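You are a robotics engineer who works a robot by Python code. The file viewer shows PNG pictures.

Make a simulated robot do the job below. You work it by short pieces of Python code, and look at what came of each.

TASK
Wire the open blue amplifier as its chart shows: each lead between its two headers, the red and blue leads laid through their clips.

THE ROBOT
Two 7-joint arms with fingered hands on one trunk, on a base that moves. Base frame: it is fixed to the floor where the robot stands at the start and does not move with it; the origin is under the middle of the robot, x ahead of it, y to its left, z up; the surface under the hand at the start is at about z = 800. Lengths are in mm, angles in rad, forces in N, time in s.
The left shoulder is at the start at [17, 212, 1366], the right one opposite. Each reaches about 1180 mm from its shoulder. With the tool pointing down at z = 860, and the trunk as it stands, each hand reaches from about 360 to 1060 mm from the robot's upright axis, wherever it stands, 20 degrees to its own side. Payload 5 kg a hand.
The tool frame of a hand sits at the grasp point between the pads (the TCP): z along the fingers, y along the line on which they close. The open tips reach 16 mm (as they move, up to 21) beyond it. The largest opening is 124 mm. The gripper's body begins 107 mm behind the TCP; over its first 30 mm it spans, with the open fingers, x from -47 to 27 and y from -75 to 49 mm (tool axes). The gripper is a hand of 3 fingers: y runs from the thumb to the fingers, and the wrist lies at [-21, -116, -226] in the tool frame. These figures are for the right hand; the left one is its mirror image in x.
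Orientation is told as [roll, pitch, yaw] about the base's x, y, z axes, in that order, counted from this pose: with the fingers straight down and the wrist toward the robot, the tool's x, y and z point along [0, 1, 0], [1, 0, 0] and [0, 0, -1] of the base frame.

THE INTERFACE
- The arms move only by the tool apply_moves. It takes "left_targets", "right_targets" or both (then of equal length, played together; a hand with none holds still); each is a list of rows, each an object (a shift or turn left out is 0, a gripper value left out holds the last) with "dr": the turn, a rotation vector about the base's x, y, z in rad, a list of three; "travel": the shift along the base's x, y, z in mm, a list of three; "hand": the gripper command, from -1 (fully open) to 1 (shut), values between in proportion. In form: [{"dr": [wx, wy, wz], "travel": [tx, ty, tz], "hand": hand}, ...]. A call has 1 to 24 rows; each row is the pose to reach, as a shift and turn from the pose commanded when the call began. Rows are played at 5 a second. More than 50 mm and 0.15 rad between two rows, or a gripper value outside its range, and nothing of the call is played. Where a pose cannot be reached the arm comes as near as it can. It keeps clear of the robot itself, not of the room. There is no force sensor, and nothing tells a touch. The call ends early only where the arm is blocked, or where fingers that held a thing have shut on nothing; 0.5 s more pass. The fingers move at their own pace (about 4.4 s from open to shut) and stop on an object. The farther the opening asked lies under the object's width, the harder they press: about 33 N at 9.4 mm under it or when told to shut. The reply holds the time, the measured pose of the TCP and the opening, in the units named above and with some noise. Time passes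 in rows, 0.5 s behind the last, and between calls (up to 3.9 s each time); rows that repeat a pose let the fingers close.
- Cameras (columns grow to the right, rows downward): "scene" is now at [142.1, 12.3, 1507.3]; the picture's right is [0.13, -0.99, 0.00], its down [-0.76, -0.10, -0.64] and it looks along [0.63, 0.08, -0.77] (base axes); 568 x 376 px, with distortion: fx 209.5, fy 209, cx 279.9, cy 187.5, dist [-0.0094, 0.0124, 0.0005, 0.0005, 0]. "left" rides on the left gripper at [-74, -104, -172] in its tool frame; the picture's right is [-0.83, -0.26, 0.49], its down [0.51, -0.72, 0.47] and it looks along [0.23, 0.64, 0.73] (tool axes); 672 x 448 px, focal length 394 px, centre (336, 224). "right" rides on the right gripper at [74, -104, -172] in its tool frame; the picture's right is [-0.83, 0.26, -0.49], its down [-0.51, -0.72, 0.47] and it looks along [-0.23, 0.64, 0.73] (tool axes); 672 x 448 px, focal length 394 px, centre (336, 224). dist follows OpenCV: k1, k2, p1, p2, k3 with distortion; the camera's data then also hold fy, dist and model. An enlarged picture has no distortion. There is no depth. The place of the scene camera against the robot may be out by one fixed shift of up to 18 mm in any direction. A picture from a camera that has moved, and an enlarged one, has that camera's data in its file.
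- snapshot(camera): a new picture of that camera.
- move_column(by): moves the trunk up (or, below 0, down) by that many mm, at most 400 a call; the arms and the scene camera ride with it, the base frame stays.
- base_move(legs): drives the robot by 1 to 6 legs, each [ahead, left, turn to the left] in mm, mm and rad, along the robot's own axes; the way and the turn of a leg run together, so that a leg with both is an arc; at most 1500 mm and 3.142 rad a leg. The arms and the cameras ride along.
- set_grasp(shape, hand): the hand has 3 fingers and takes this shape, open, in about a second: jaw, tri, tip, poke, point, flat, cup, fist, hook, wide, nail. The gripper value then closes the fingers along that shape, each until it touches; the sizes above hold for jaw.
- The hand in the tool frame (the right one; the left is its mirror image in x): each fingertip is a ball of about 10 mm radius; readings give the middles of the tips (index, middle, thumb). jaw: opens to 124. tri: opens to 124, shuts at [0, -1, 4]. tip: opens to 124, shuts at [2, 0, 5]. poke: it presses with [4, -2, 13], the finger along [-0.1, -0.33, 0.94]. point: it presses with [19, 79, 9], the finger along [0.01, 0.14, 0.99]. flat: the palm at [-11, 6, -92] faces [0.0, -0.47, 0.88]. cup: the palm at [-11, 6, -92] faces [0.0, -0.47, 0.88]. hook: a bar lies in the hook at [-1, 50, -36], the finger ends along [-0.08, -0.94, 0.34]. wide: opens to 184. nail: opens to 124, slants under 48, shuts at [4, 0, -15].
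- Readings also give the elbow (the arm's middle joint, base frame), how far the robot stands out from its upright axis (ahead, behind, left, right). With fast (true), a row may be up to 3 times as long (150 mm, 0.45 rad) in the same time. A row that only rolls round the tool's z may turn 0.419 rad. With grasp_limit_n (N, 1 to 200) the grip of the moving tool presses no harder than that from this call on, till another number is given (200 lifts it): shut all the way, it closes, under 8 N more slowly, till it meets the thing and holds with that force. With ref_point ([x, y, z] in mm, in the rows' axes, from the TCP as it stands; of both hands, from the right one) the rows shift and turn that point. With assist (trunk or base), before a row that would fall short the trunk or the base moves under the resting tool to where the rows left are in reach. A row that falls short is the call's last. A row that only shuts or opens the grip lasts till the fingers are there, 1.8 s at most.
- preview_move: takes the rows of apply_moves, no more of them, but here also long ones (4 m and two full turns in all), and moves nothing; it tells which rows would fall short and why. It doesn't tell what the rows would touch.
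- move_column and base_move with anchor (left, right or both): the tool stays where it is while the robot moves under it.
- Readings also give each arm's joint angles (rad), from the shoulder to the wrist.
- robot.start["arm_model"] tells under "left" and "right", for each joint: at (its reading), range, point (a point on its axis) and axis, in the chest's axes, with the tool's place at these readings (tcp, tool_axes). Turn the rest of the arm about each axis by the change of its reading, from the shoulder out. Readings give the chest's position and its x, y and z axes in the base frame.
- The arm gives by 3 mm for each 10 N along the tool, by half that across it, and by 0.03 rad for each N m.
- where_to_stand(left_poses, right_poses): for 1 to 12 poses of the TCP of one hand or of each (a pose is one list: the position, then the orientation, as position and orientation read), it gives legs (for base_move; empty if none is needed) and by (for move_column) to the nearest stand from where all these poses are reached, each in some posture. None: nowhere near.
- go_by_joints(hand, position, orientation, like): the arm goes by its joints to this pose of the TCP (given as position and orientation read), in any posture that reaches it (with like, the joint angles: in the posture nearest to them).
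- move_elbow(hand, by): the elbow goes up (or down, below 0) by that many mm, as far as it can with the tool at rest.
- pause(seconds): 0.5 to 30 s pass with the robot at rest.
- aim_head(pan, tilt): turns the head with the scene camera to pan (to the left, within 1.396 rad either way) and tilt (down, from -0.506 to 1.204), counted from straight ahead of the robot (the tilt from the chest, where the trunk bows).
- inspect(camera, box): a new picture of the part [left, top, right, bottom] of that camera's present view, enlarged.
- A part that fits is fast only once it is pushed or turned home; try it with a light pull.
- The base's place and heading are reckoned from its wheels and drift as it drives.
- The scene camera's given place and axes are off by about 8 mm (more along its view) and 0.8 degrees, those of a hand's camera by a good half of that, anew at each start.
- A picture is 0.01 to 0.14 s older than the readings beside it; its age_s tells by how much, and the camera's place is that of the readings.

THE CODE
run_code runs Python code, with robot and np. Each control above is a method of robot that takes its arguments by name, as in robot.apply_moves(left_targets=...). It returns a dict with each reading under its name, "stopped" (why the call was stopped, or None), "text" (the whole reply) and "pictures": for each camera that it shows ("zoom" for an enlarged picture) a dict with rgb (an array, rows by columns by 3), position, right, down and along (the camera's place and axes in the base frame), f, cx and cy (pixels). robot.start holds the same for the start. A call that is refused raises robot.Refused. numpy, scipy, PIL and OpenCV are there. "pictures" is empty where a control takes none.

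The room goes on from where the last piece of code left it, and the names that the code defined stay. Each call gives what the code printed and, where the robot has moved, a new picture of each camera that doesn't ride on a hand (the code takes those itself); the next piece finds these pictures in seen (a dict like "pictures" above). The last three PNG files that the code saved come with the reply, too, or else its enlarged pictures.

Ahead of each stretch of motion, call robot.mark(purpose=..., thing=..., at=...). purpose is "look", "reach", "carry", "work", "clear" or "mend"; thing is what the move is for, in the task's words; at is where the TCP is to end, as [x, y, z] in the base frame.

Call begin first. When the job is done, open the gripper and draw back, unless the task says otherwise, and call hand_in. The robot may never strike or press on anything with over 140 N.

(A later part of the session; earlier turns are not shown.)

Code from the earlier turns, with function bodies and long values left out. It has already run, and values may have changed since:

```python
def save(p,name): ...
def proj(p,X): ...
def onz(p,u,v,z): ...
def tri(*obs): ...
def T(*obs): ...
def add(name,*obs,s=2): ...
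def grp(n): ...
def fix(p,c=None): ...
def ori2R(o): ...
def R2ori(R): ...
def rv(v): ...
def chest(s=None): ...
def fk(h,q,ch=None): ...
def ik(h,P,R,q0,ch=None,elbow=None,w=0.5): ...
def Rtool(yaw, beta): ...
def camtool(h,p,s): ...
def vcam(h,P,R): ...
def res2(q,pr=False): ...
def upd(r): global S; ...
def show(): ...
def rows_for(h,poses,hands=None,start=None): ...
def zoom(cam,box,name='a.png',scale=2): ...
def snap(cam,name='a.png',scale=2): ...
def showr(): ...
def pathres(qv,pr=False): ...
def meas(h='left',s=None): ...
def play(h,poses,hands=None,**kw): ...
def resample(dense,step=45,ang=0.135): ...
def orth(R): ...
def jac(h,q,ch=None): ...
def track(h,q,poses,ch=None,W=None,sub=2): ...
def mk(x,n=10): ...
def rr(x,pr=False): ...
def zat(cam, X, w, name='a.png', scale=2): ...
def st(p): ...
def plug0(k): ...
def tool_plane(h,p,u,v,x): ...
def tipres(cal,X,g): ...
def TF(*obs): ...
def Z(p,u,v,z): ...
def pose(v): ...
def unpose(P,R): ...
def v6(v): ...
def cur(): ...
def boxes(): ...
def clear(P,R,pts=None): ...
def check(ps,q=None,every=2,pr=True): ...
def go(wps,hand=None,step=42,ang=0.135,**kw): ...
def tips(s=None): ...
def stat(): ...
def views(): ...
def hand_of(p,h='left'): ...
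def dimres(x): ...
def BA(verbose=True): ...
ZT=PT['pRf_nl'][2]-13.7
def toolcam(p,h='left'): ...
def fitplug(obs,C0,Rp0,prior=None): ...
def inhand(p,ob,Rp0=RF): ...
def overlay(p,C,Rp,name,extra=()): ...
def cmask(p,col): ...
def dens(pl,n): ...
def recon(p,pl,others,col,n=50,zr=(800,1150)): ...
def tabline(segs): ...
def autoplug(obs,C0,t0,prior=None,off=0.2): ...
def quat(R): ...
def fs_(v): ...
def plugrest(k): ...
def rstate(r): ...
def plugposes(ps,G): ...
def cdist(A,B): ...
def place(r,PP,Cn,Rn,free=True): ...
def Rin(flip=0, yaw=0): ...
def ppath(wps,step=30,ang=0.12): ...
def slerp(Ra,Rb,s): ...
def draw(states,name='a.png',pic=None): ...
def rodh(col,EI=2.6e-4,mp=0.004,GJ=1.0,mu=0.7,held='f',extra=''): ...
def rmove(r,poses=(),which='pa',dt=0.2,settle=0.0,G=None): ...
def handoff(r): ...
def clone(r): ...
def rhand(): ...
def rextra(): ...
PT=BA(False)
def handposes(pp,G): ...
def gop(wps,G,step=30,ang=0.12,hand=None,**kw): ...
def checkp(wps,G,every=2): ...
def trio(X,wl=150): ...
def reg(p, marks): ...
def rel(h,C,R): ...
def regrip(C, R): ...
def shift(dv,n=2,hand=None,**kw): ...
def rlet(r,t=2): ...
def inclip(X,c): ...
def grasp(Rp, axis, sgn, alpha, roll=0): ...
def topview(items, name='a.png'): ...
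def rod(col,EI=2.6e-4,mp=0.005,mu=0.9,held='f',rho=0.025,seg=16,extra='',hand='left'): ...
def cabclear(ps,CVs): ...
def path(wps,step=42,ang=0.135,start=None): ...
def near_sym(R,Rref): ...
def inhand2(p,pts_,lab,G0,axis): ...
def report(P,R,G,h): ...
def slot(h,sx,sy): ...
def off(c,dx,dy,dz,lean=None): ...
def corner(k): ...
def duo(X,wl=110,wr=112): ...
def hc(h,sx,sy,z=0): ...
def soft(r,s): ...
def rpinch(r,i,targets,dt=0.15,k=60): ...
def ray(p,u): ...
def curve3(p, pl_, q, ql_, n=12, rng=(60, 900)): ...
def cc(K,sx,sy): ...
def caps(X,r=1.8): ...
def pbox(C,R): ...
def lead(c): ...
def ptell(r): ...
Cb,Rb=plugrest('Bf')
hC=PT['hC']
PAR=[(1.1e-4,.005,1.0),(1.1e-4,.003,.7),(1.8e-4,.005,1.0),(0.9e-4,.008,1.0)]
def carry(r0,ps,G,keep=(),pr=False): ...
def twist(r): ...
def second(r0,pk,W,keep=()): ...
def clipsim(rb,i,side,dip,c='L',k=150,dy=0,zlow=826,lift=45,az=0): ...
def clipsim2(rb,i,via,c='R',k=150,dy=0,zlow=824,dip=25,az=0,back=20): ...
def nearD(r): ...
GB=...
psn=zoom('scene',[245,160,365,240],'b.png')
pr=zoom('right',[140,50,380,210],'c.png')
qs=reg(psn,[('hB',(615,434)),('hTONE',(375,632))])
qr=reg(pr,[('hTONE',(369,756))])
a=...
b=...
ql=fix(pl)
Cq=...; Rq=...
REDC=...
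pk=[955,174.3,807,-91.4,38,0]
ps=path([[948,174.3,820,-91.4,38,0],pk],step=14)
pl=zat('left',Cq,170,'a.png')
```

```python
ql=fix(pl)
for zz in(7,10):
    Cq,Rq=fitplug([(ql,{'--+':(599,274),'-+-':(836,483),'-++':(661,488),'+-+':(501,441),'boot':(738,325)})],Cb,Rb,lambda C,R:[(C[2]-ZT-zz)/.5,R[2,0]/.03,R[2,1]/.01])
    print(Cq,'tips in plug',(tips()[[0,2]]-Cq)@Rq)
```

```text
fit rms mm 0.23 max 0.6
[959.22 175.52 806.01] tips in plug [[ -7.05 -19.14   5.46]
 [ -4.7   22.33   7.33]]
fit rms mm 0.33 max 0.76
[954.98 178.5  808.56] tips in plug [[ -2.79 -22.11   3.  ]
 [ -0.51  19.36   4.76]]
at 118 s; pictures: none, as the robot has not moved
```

```python
Cq,Rq=fitplug([(ql,{'--+':(599,274),'-+-':(836,483),'-++':(661,488),'+-+':(501,441),'boot':(738,325)})],Cb,Rb,lambda C,R:[R[2,0]/.03,R[2,1]/.01])
print(Cq,'tips in plug',(tips()[[0,2]]-Cq)@Rq)
pk=[957,174.3,806.3,-91.4,38,0]
r=play('left',[pose(pk)]*2,[None,1]);stat()
pl=zat('left',Cq,150,'a.png')
```

```text
fit rms mm 0.21 max 0.56
[962.55 173.17 804.  ] tips in plug [[-10.36 -16.8    7.48]
 [ -7.96  24.66   9.44]]
t 119.9 None cmd [957.  174.3 806.3 -91.4  38.    0. ] meas [956.28 171.31 812.74 -91.32  37.99  -0.58] w 12.2 tips [[-2.1, 15.5, 5.0], [12.4, -5.2, -64.0], [1.9, -15.3, 2.7]] q [1.323, 0.548, -1.648, 1.203, 1.838, -0.321, -1.529] elb [509.1, 530.9, 1189.9]
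at 120 s; pictures: scene, a.png
```

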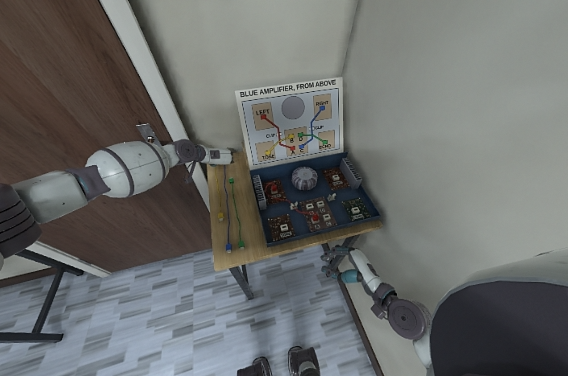

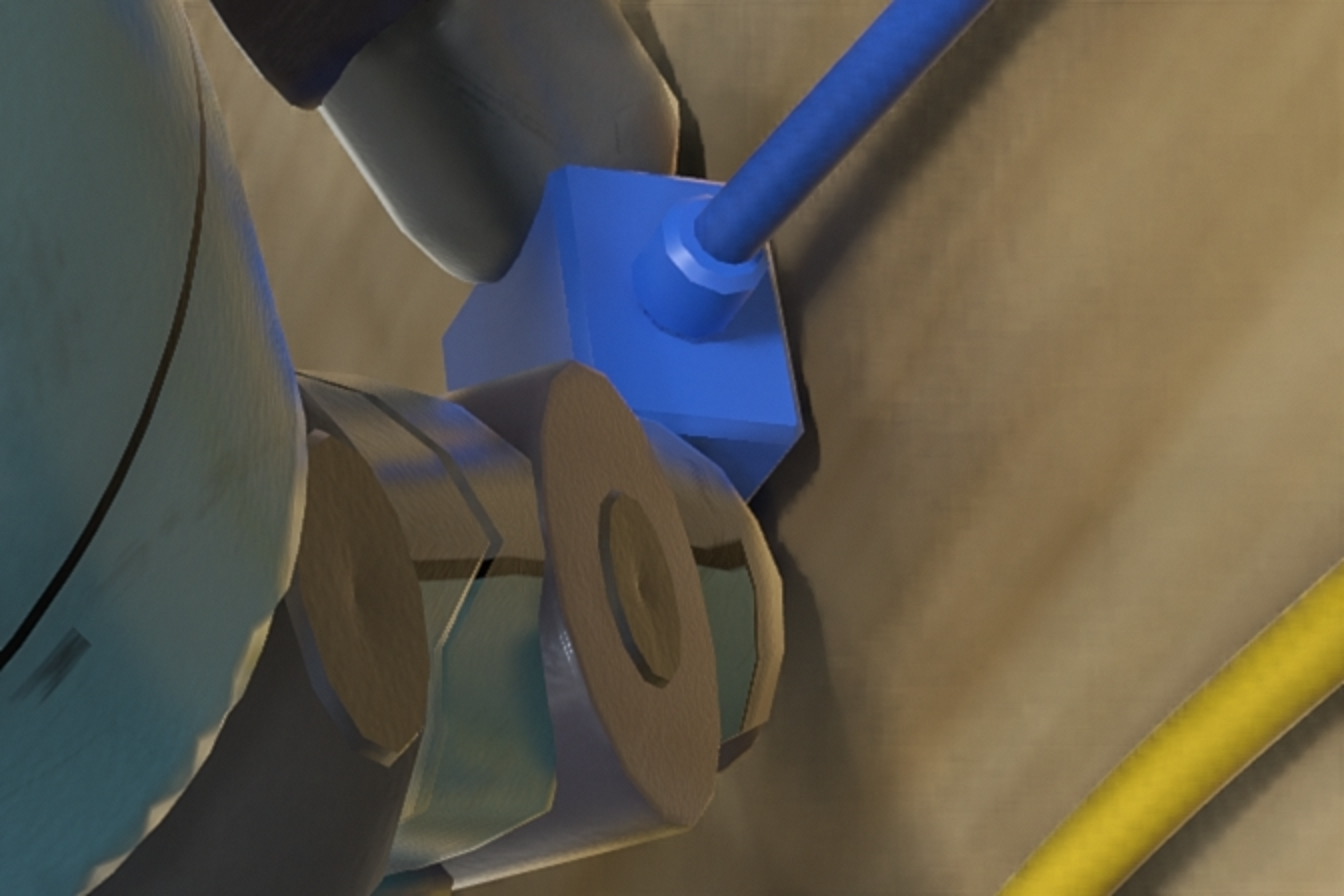

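```python
G1=inhand(pl,{'--+':(560,168),'-+-':(802,433),'+-+':(442,341),'boot':(712,240)},GB[1])
robot.mark(purpose='carry',thing='blue lead plug to header C',at=list(pose([hC[0],hC[1],841.5,-88.3,-52,0])[0]))
go([[950,174,826,-91.4,37,0],[938,173,850,-91,35,0]])
pl=zat('left',cur()[:3],150,'a.png')
```

```text
fit rms mm 0.19 max 0.43
plug in tool [-1.45 -0.13  9.39] turn about t,w,n [ 8.08 -0.15 -1.53] tips in plug [[ -2.79 -15.12   5.24]
 [ -1.87  16.01   5.13]]
t 121.4 None cmd [938. 173. 850. -91.  35.   0.] meas [938.46 173.2  852.54 -91.23  35.01   0.42] w 13.4 tips [[-2.1, 15.5, 5.0], [12.9, -3.3, -72.3], [-1.1, -16.7, 3.2]] q [1.459, 0.593, -1.784, 1.328, 1.766, -0.321, -1.297] elb [517.4, 550.4, 1236.1]
at 121 s; pictures: scene, a.png
```

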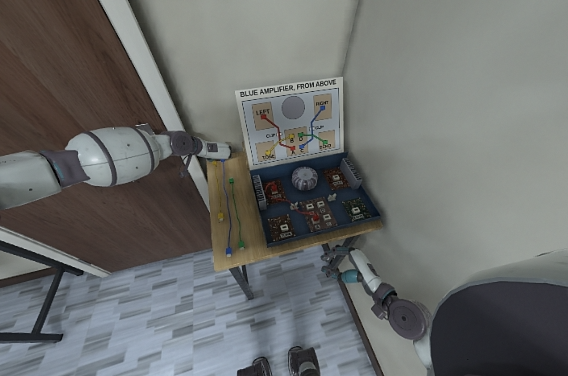

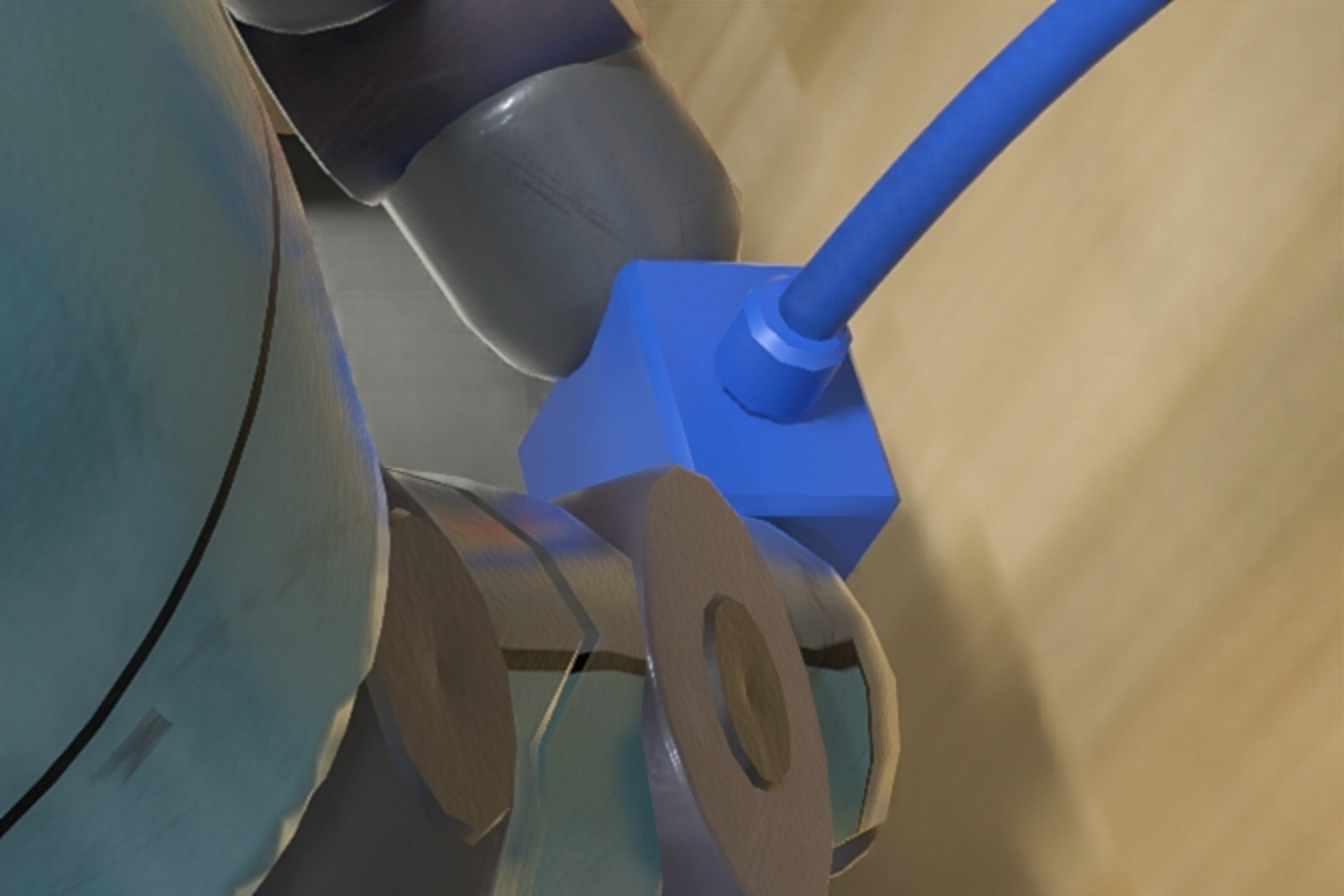

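```python
G1=inhand(pl,{'--+':(631,262),'-+-':(899,504),'+-+':(518,450),'boot':(797,322)},GB[1])
Rt=Rin(0);Pe,Re=handposes([(hC+[0,0,10],Rt)],G1)[0];e=unpose(Pe,Re);print(e)
WB=[[868,138,950,-85,10,0],[745,-20,1000,-68,-22,0],[615,-145,950,-55,-47,0],[e[0]+2,e[1],890,e[3],e[4],e[5]],off(e,0,0,16)]
psB=path(WB);check(psB);print(cabclear(psB,[REDC]))
full=path([[950,171,826,-91.4,37,0],[938,173,850,-91,35,0]],start=[Cb[0]-2,Cb[1],807,-91.4,38,0])+psB
EXR=caps(REDC)+pbox(PT['hA']+[0,0,10],Rin())+pbox(PT['hLEFT']+[0,0,10],Rin())+rextra();EXB=EXR+lead('G')+lead('Y')
RB=[rod('B',*p,'f',extra=EXB) for p in PAR]
for r in RB: rmove(r,settle=.3)
RB1=[carry(r0_,full,GB)[0] for r0_ in RB]
for r in RB1: print(ptell(r))
```

```text
fit rms mm 0.18 max 0.38
plug in tool [-2.61 -0.51 10.23] turn about t,w,n [2.92 0.16 1.17] tips in plug [[ -3.16 -15.7    5.24]
 [ -2.83  16.56   5.63]]
[ 572.54 -176.7   841.84  -86.85  -51.86   -1.9 ]
1 [898 158 918 -88  20   0] [ 1.6   0.6  -1.82  1.4   1.85 -0.55 -1.06] [ 530  553 1294] err 0.0 [(41, 'chart', 2), (70, 'riser', 0)]
3 [853 125 960 -83   5   0] [ 1.67  0.57 -1.82  1.43  1.96 -0.71 -0.85] [ 542  540 1323] err 0.0 [(32, 'chart', 12), (85, 'riser', 0)]
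5 [806  63 986 -76  -7   0] [ 1.71  0.5  -1.84  1.46  2.05 -0.76 -0.6 ] [ 556  513 1338] err 0.0 [(61, 'chart', 12), (92, 'wallB', 0)]
7 [758  -5 999 -70 -19   0] [ 1.71  0.45 -1.84  1.49  2.11 -0.73 -0.37] [ 568  487 1337] err 0.0 [(100, 'chart', 12), (114, 'wallB', 0)]
9 [701 -65 992 -63 -31   0] [ 1.66  0.41 -1.85  1.55  2.18 -0.63 -0.18] [ 572  471 1316] err 0.0 [(117, 'trafo', 0), (132, 'chart', 13)]
11 [ 643 -120  968  -57  -42    0] [ 1.58  0.38 -1.86  1.61  2.22 -0.48 -0.05] [ 570  457 1277] err 0.0 [(106, 'trafo', 0), (146, 'floor', 5)]
13 [ 599 -159  936  -62  -49    0] [ 1.43  0.31 -1.77  1.53  2.28 -0.57 -0.18] [ 561  426 1211] err 0.0 [(94, 'trafo', 12), (114, 'floor', 5)]
15 [ 584 -171  917  -78  -51   -1] [ 1.35  0.19 -1.69  1.32  2.36 -0.89 -0.41] [ 559  367 1176] err 0.0 [(92, 'trafo', 12), (93, 'wallF', 5)]
17 [ 573 -177  858  -87  -52   -2] [ 1.27  0.07 -1.69  1.1   2.37 -1.07 -0.59] [ 546  312 1141] err 0.0 [(35, 'floor', 5), (44, 'trafo', 16)]
[(191, 4), (193, 2), (186, 2), (168, 0), (144, 0), (125, 0), (112, 0), (102, 5), (99, 5), (106, 5), (117, 5), (92, 5), (66, 5), (51, 5), (44, 5), (38, 5), (27, 5), (13, 6)]
free plug [561. 187. 808.] head 97 pitch -0 roll 90 tw -7
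free plug [570. 181. 808.] head 93 pitch -0 roll 90 tw 0
free plug [557. 178. 808.] head 92 pitch -0 roll 90 tw 3
free plug [543. 184. 806.] head 115 pitch -0 roll 0 tw 73
at 121 s; pictures: none, as the robot has not moved
```

```python
go(WB);H='hC'
views()
pl,psn,pr=trio(hC+[0,0,14],130);p_=zoom('scene',[205,180,355,280],'b.png')
```

```text
t 126.2 None cmd [ 572.54 -176.7   857.84  -86.85  -51.86   -1.9 ] meas [ 573.66 -178.99  860.11  -87.08  -51.83   -2.32] w 13.5 tips [[-2.5, 14.8, 4.7], [12.4, -1.9, -72.5], [-1.1, -17.5, 4.4]] q [1.274, 0.072, -1.7, 1.093, 2.384, -1.065, -0.602] elb [546.3, 310.7, 1144.8]
at 127 s; pictures: scene, a.png, c.png, b.png
```

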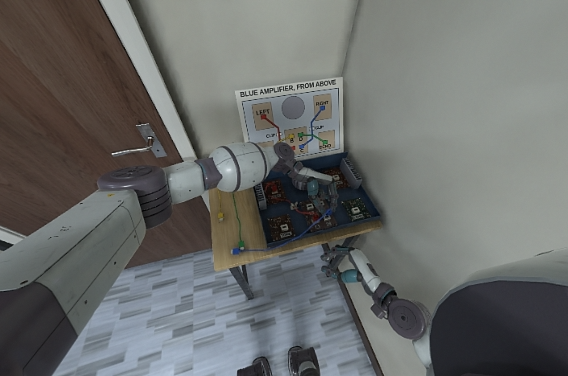

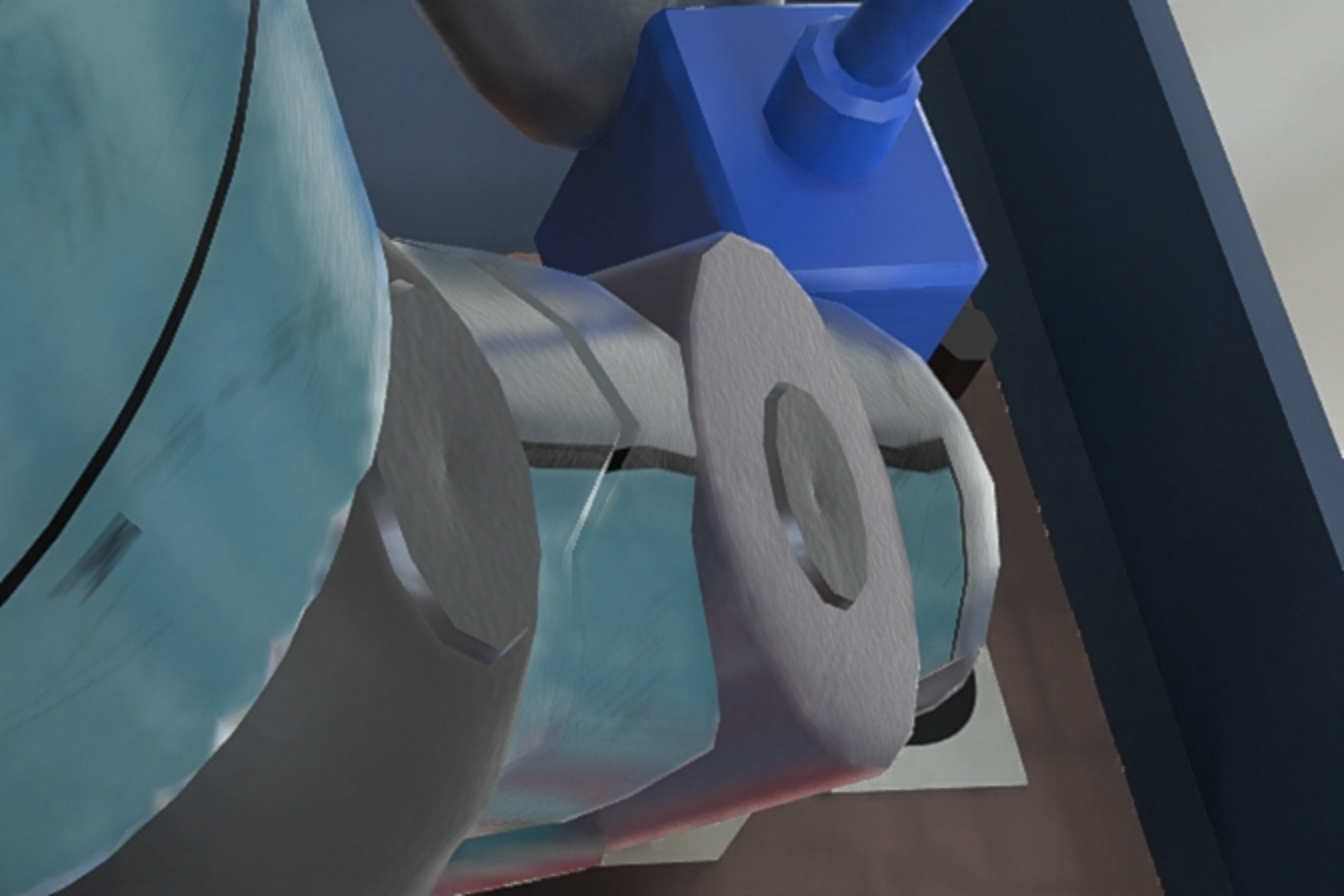

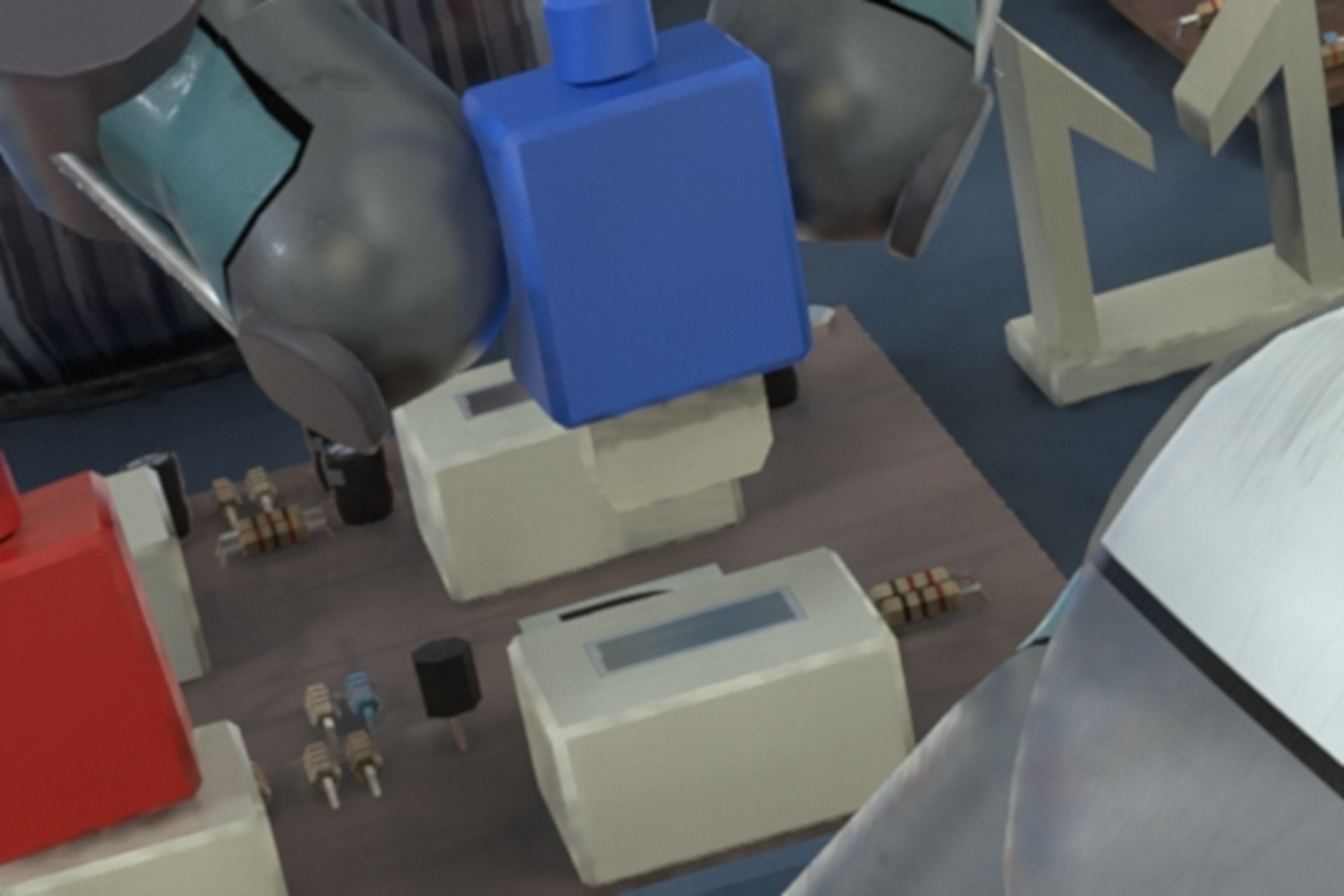

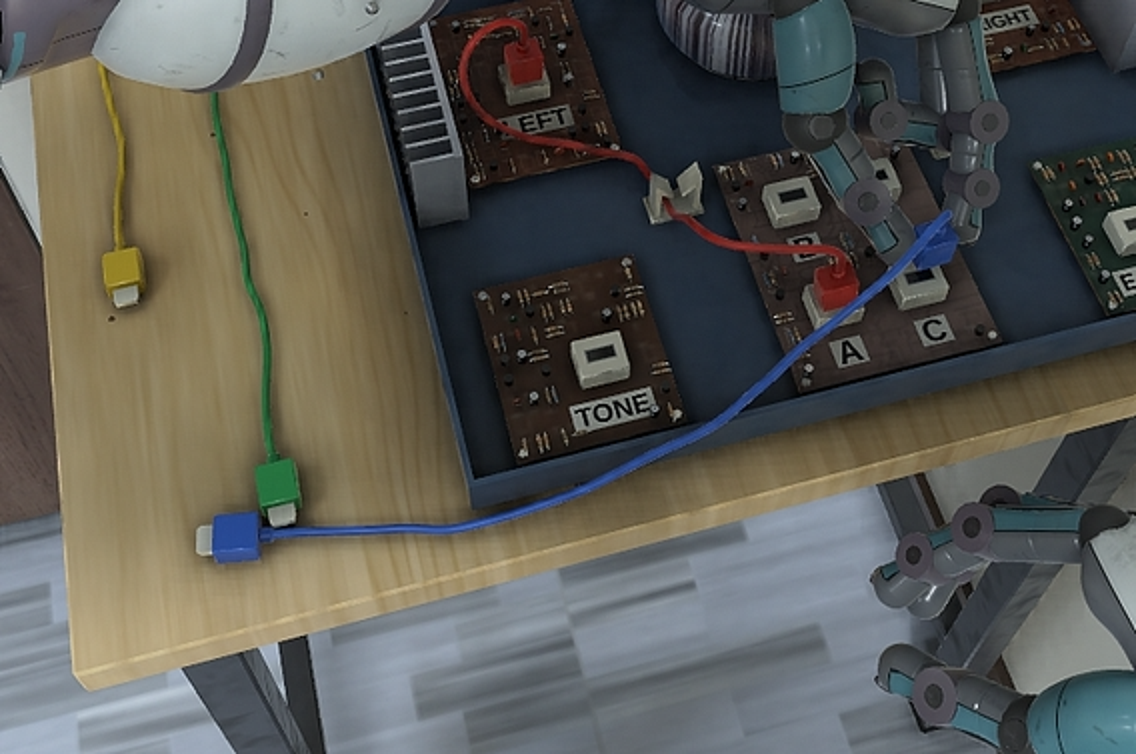

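```python
G1=inhand(pl,{'--+':(659,12),'-+-':(986,272),'+-+':(534,238),'boot':(863,65)},GB[1])
qr=reg(pr,[(slot(H,1,1),(583,646)),(slot(H,1,-1),(790,586)),(slot(H,-1,-1),(808,616)),(slot(H,-1,1),(601,676))])
OR={'-++':(466,98),'-+-':(507,142),'---':(768,65),'--+':(708,22),'++-':(566,426),'+--':(810,352),'t+-':(622,511),'t--':(760,471)}
Cp,Rp=fitplug([(qr,OR)],hC+[0,0,26],Rt);rel(H,Cp,Rp)
P,R=meas('left');rel(H,P+R@G1[0],R@G1[1])
psn=zat('scene',hC+[0,0,14],40,'b.png')
```

```text
fit rms mm 0.14 max 0.27
plug in tool [-3.71 -1.    9.75] turn about t,w,n [-0.18  0.07  3.23] tips in plug [[ -3.05 -15.67   4.67]
 [ -0.31  16.53   5.87]]
right reg [ 0.51  0.38  0.46 -0.49  0.43  0.22] res [ 1.45 -0.88 -1.61  0.09 -0.51  0.69  0.79  0.17]
fit rms mm 0.16 max 0.3
tongue tip from slot [ 5.92 -2.04  8.33] centre [ 6.12 -2.41 26.32] turn xyz [1.2  0.59 4.41]
tongue tip from slot [ 0.72 -1.28 11.43] centre [ 0.72 -1.85 29.42] turn xyz [ 1.8  -0.03  3.22]
at 127 s; pictures: b.png
```

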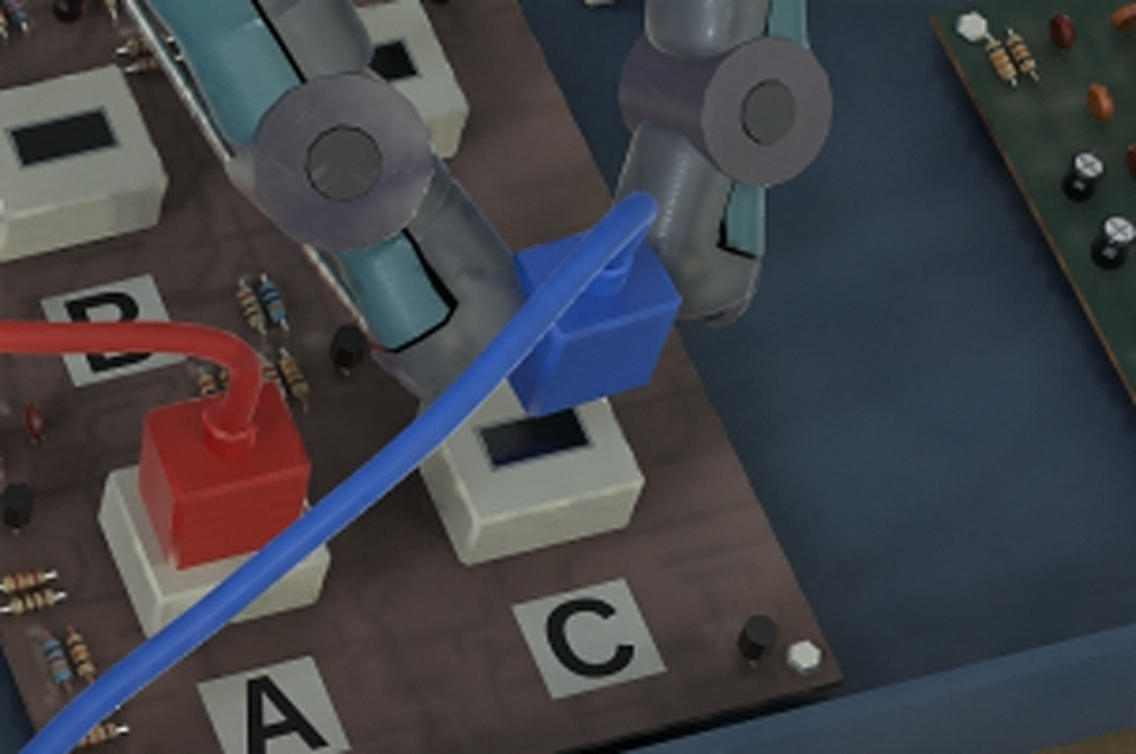

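```python
qs=reg(psn,[(slot(H,1,1),(476,428)),(slot(H,-1,-1),(594,444)),(slot(H,-1,1),(494,470)),('hB',(64,138))])
Cp,Rp=fitplug([(qr,OR),(qs,{'-++':(515,255),'---':(682,300),'++-':(534,415),'+--':(649,381)})],hC+[0,0,26],Rt);rel(H,Cp,Rp)
GC=regrip(Cp,Rp)
gop([(hC+[0,0,19.5],Rt)],GC,step=5)
def duo2(X): return zat('scene',X,40,'b.png'),zat('right',X,112,'c.png')
psn,pr=duo2(hC+[0,0,14])
```

```text
scene reg [ 0.1  -0.08 -0.12  0.24  0.36  0.12] res [-0.62 -0.25  0.79  0.63 -0.02 -0.04 -0.12 -0.39]
fit rms mm 0.23 max 0.45
tongue tip from slot [ 1.25 -1.38  9.83] centre [ 1.27 -1.78 27.82] turn xyz [1.29 0.   4.83]
t 128.4 None cmd [ 571.35 -175.3   849.49  -93.33  -51.81   -3.99] meas [ 570.83 -177.08  851.54  -93.6   -52.17   -4.39] w 13.3 tips [[-2.5, 14.8, 4.7], [12.4, -2.5, -71.6], [-1.2, -17.3, 4.4]] q [1.253, 0.023, -1.686, 0.998, 2.388, -1.171, -0.688] elb [541.1, 288.9, 1138.1]
at 128 s; pictures: scene, b.png, c.png
```

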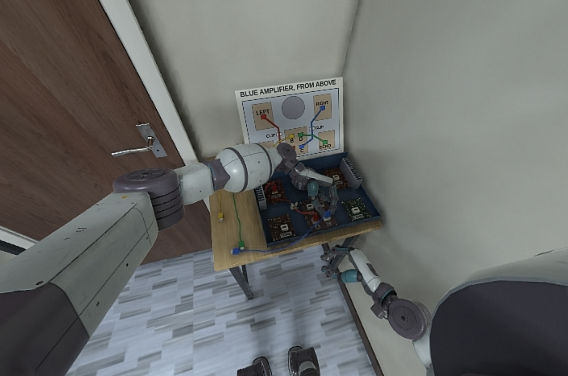

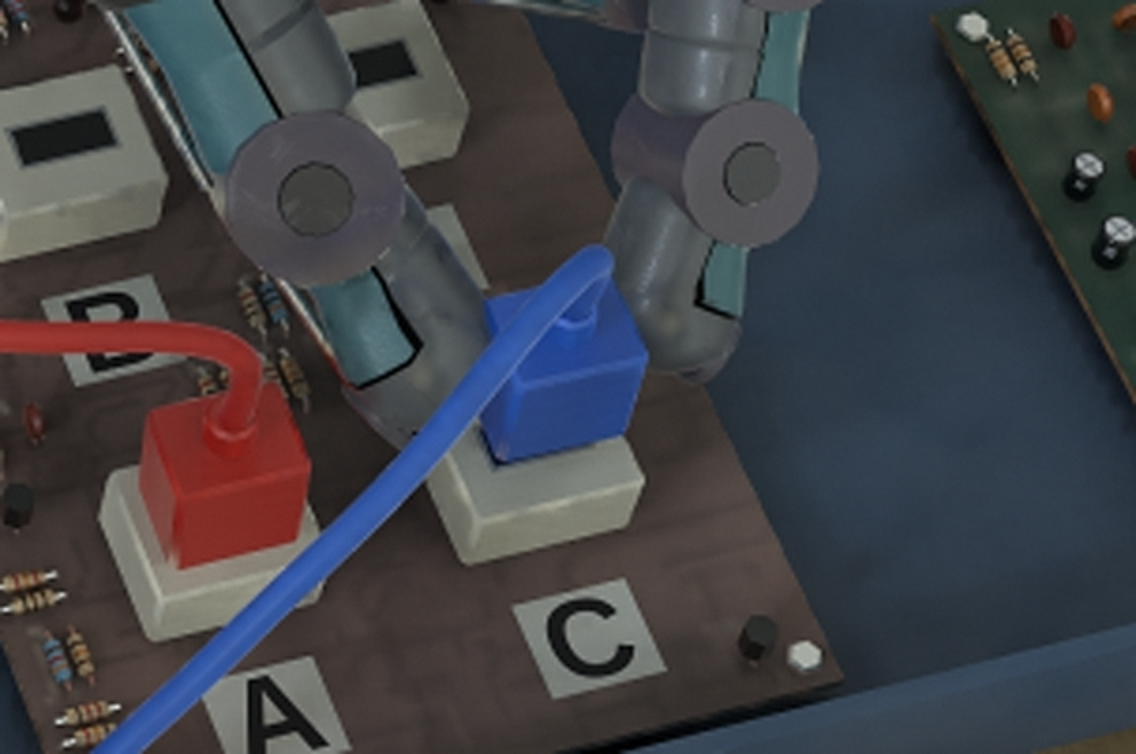

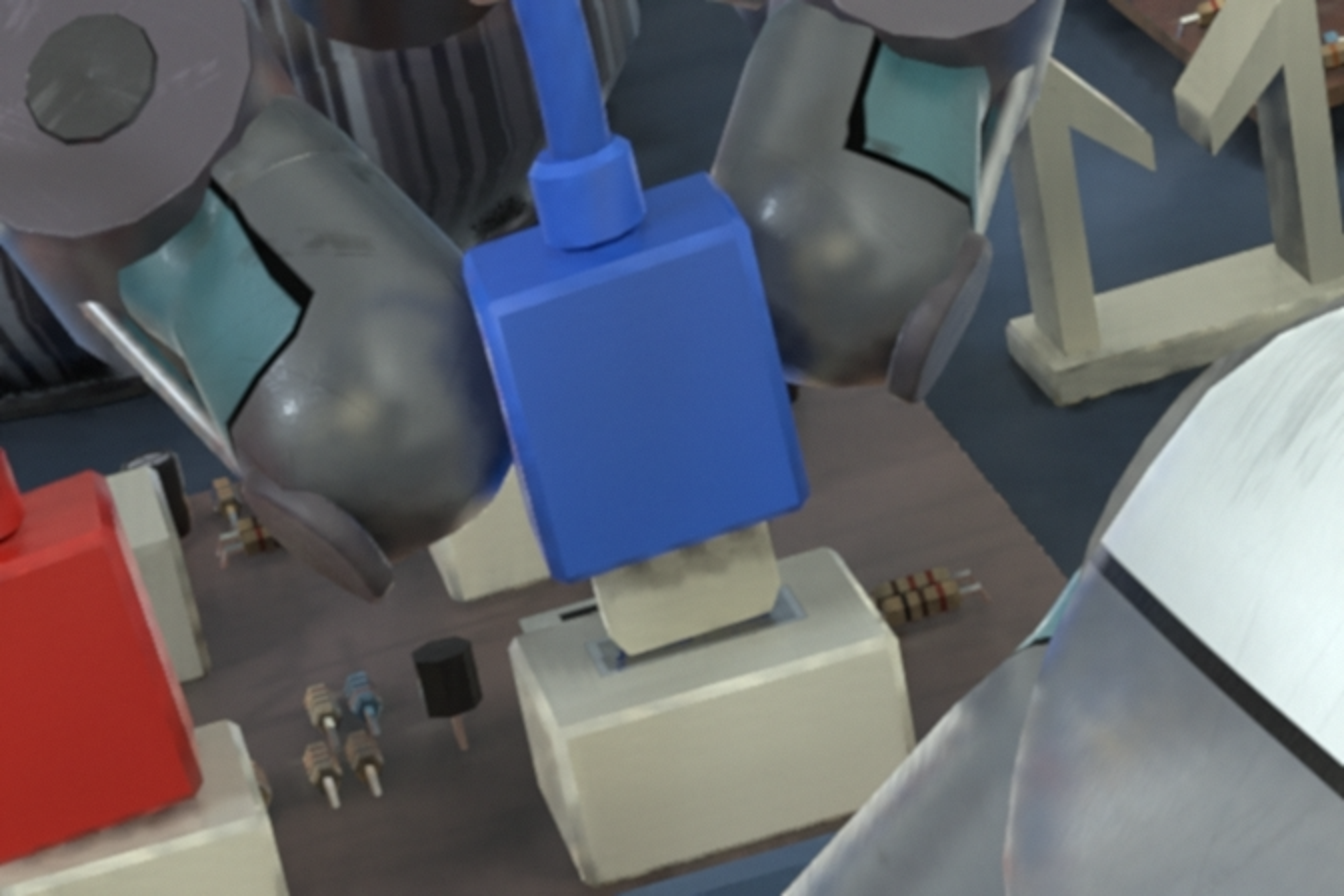

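```python
def again(p,q): 
    o=dict(q);o['rgb']=p['rgb'];return o
qr=again(pr,qr);qs=again(psn,qs)
Cp,Rp=fitplug([(qr,{'-++':(466,255),'-+-':(488,310),'---':(745,226),'--+':(707,174),'++-':(560,581),'+--':(806,502),'t+-':(630,656),'t--':(772,612)}),(qs,{'-++':(485,300),'---':(648,355),'-+-':(522,386),'++-':(500,464),'+--':(622,436)})],hC+[0,0,20],Rt);tip,e=rel(H,Cp,Rp)
print('tips in plug',(tips()[[0,2]]-Cp)@Rp)
if np.abs(tip[:2]).max()<1.2 and np.abs(e).max()<3.5:
    c0=cur().copy();dx,dy=-tip[0],-tip[1]
    ps=[pose(off(c0,dx,dy,-z)) for z in(1.5,4,6.5,9)]
    robot.mark(purpose='work',thing='blue lead plug into header C',at=list(ps[-1][0]))
    play('left',ps,[None]*4);stat();psn,pr=duo2(hC+[0,0,14])
```

```text
fit rms mm 0.23 max 0.64
tongue tip from slot [-0.21  0.03  0.27] centre [ 0.07  0.63 18.26] turn xyz [-1.9   0.88 -1.5 ]
tips in plug [[ -4.99 -15.94   2.51]
 [ -3.73  16.14   3.76]]
t 129.6 None cmd [ 571.57 -175.33  840.49  -93.33  -51.81   -3.99] meas [ 573.33 -176.29  845.35  -93.7   -52.28   -4.59] w 13.1 tips [[-2.5, 14.8, 4.7], [12.4, -2.5, -71.6], [-2.2, -17.3, 2.5]] q [1.243, 0.016, -1.682, 0.976, 2.384, -1.18, -0.698] elb [539.4, 283.5, 1132.9]
at 130 s; pictures: scene, b.png, c.png
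```

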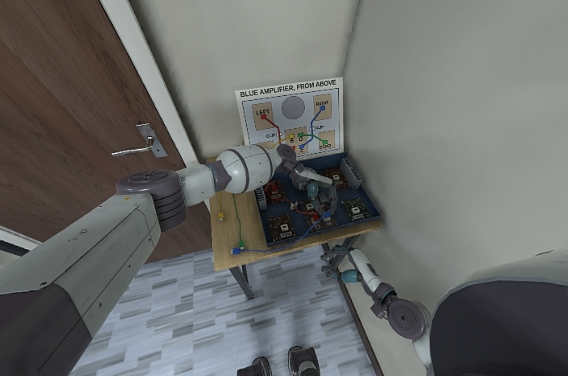

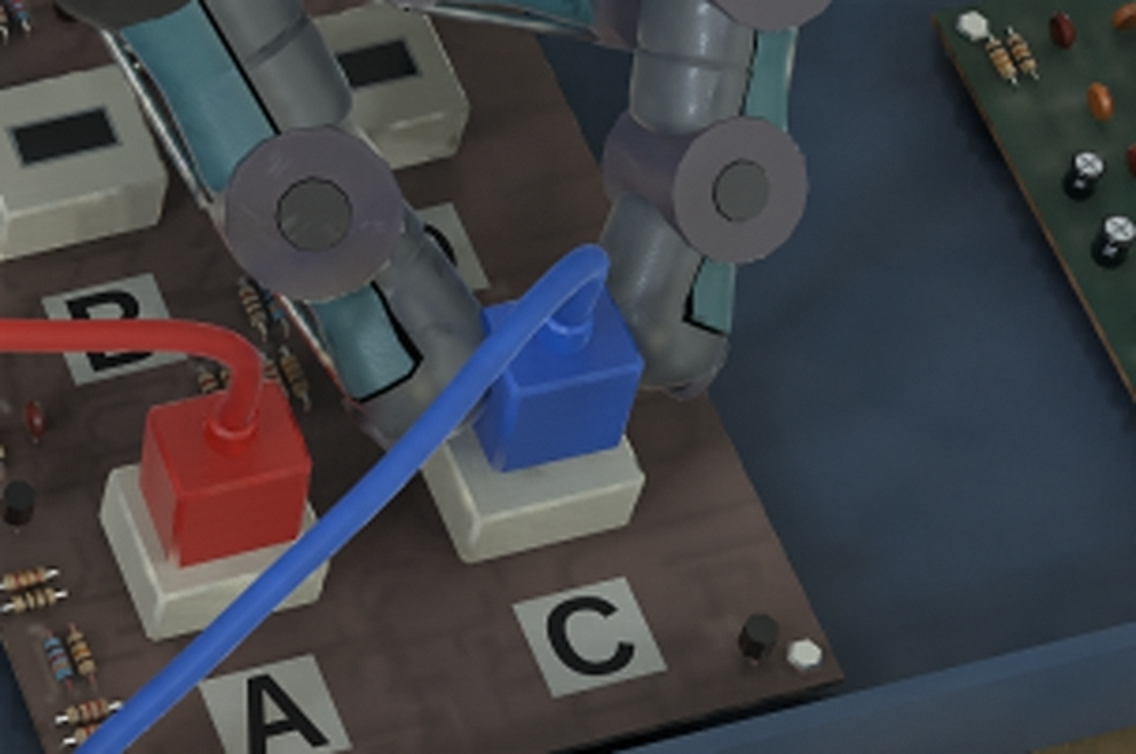

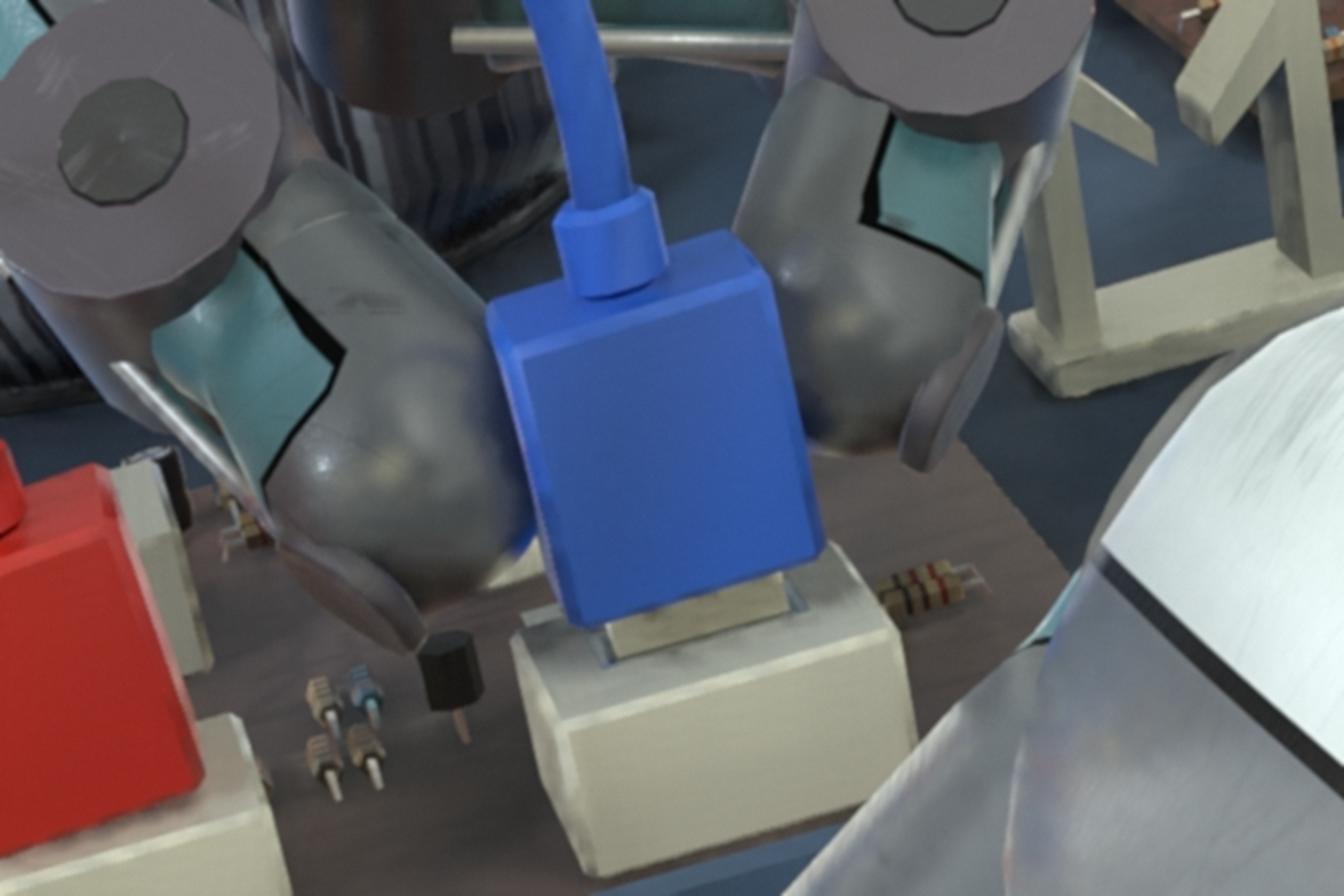

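```python
def shifted(q,p,du,dv):
    o=again(p,q);o['cx']=q['cx']+du/2;o['cy']=q['cy']+dv/2;return o
Cp,Rp=fitplug([(shifted(qr,pr,3,-8),{'-++':(488,304),'-+-':(515,355),'---':(764,274),'--+':(728,229),'++-':(576,627),'+--':(824,553)}),(shifted(qs,psn,0,-2),{'-++':(480,311),'---':(642,366),'-+-':(518,398),'++-':(502,472),'+--':(622,444)})],hC+[0,0,20],Rt);tip,e=rel(H,Cp,Rp)
c0=cur().copy()
ps=[pose(off(c0,dx,0,-z)) for dx,z in((-1.2,1.5),(-2,3.5),(-2.3,6))]
play('left',ps,[None]*3);stat();psn,pr=duo2(hC+[0,0,14])
```

```text
fit rms mm 0.24 max 0.59
tongue tip from slot [-0.03 -0.22 -3.97] centre [ 0.52  0.21 14.02] turn xyz [-1.37  1.74 -0.65]
t 130.5 None cmd [ 569.27 -175.4   834.49  -93.33  -51.81   -3.99] meas [ 572.63 -176.61  840.74  -93.59  -52.16   -4.67] w 12.6 tips [[-2.5, 14.8, 4.7], [12.4, -2.5, -71.6], [-2.4, -16.0, 3.4]] q [1.237, 0.016, -1.681, 0.974, 2.381, -1.178, -0.702] elb [536.4, 283.1, 1128.1]
at 131 s; pictures: scene, b.png, c.png
```

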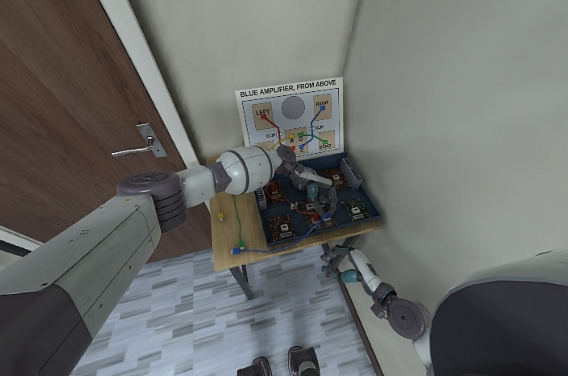

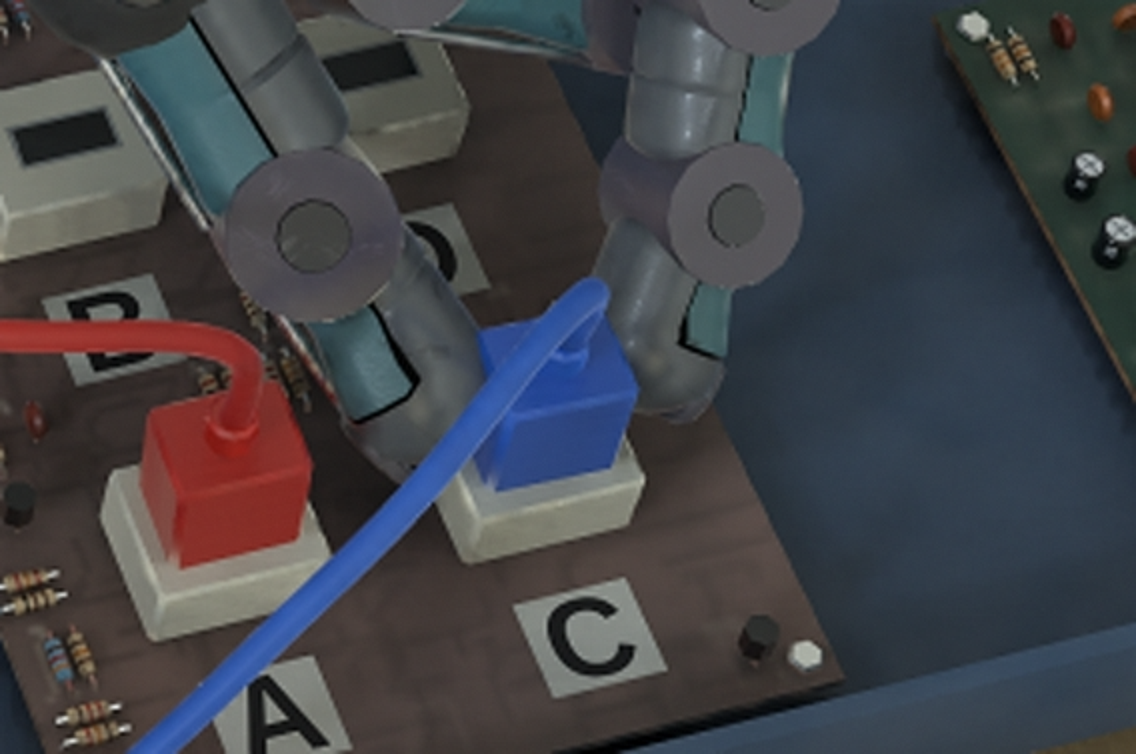

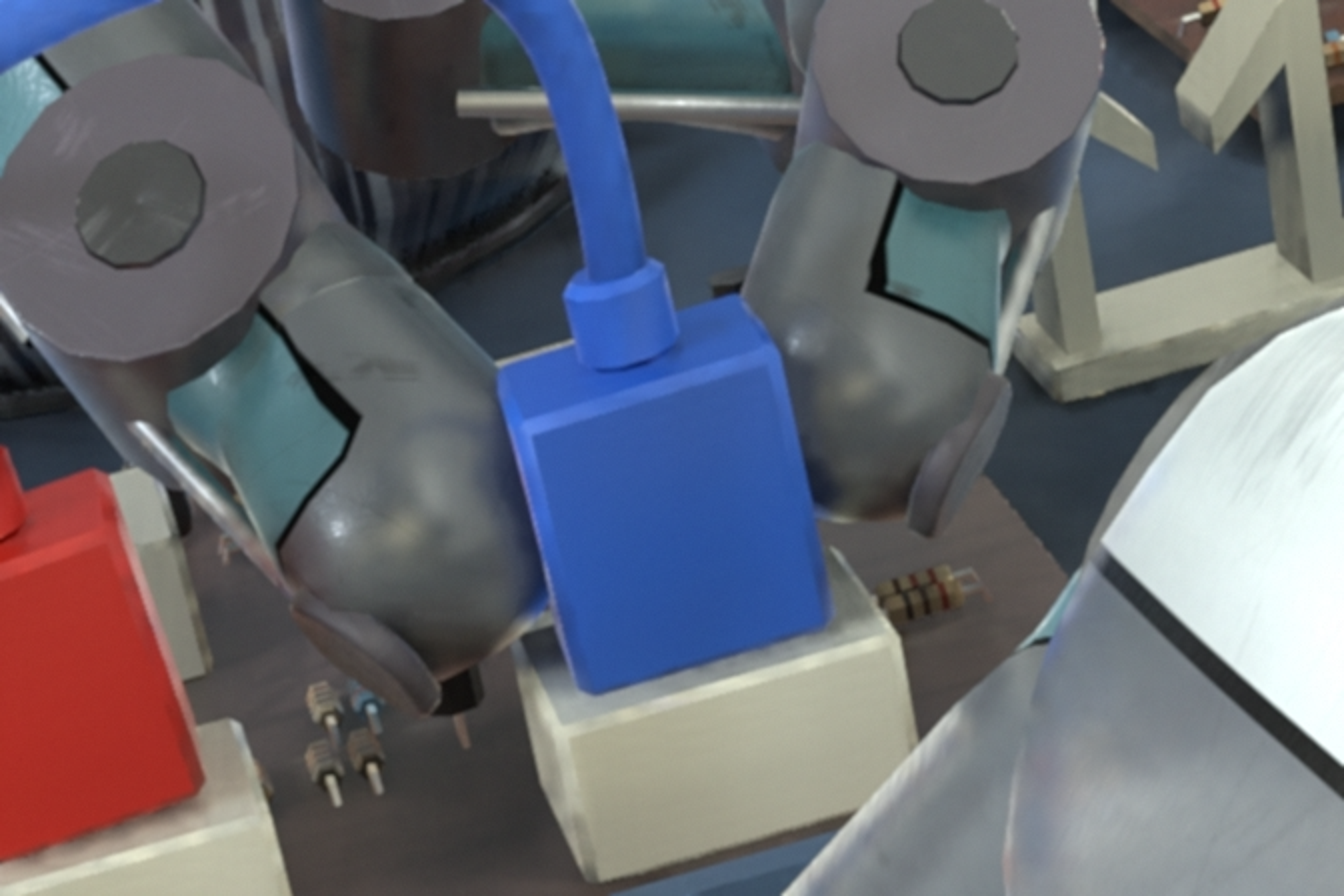

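```python
Cp,Rp=fitplug([(shifted(qr,pr,3,-3),{'-++':(499,373),'-+-':(524,429),'---':(775,347),'--+':(736,295),'++-':(588,693),'+--':(831,620)}),(shifted(qs,psn,1,-1),{'-++':(479,332),'---':(638,386),'-+-':(515,419),'++-':(497,490),'+--':(615,463)})],hC+[0,0,20],Rt);tip,e=rel(H,Cp,Rp)
if tip[2]<-7.6:
    c0=cur().copy()
    ps=[pose(off(c0,dx,0,z)) for dx,z in((1.5,5),(2.3,9.5))]
    play('left',ps,[None]*2);stat();psn,pr=duo2(hC+[0,0,14])
```

```text
fit rms mm 0.28 max 0.66
tongue tip from slot [ 0.04 -0.   -8.22] centre [0.22 0.39 9.78] turn xyz [-1.24  0.58 -0.35]
t 131.4 None cmd [ 571.57 -175.33  843.99  -93.33  -51.81   -3.99] meas [ 571.24 -175.68  842.43  -93.1   -52.02   -3.91] w 11.9 tips [[-2.5, 14.8, 4.7], [12.4, -2.5, -71.6], [0.6, -15.6, 2.9]] q [1.243, 0.023, -1.679, 0.993, 2.37, -1.173, -0.688] elb [535.7, 289.7, 1132.5]
at 131 s; pictures: scene, b.png, c.png
```

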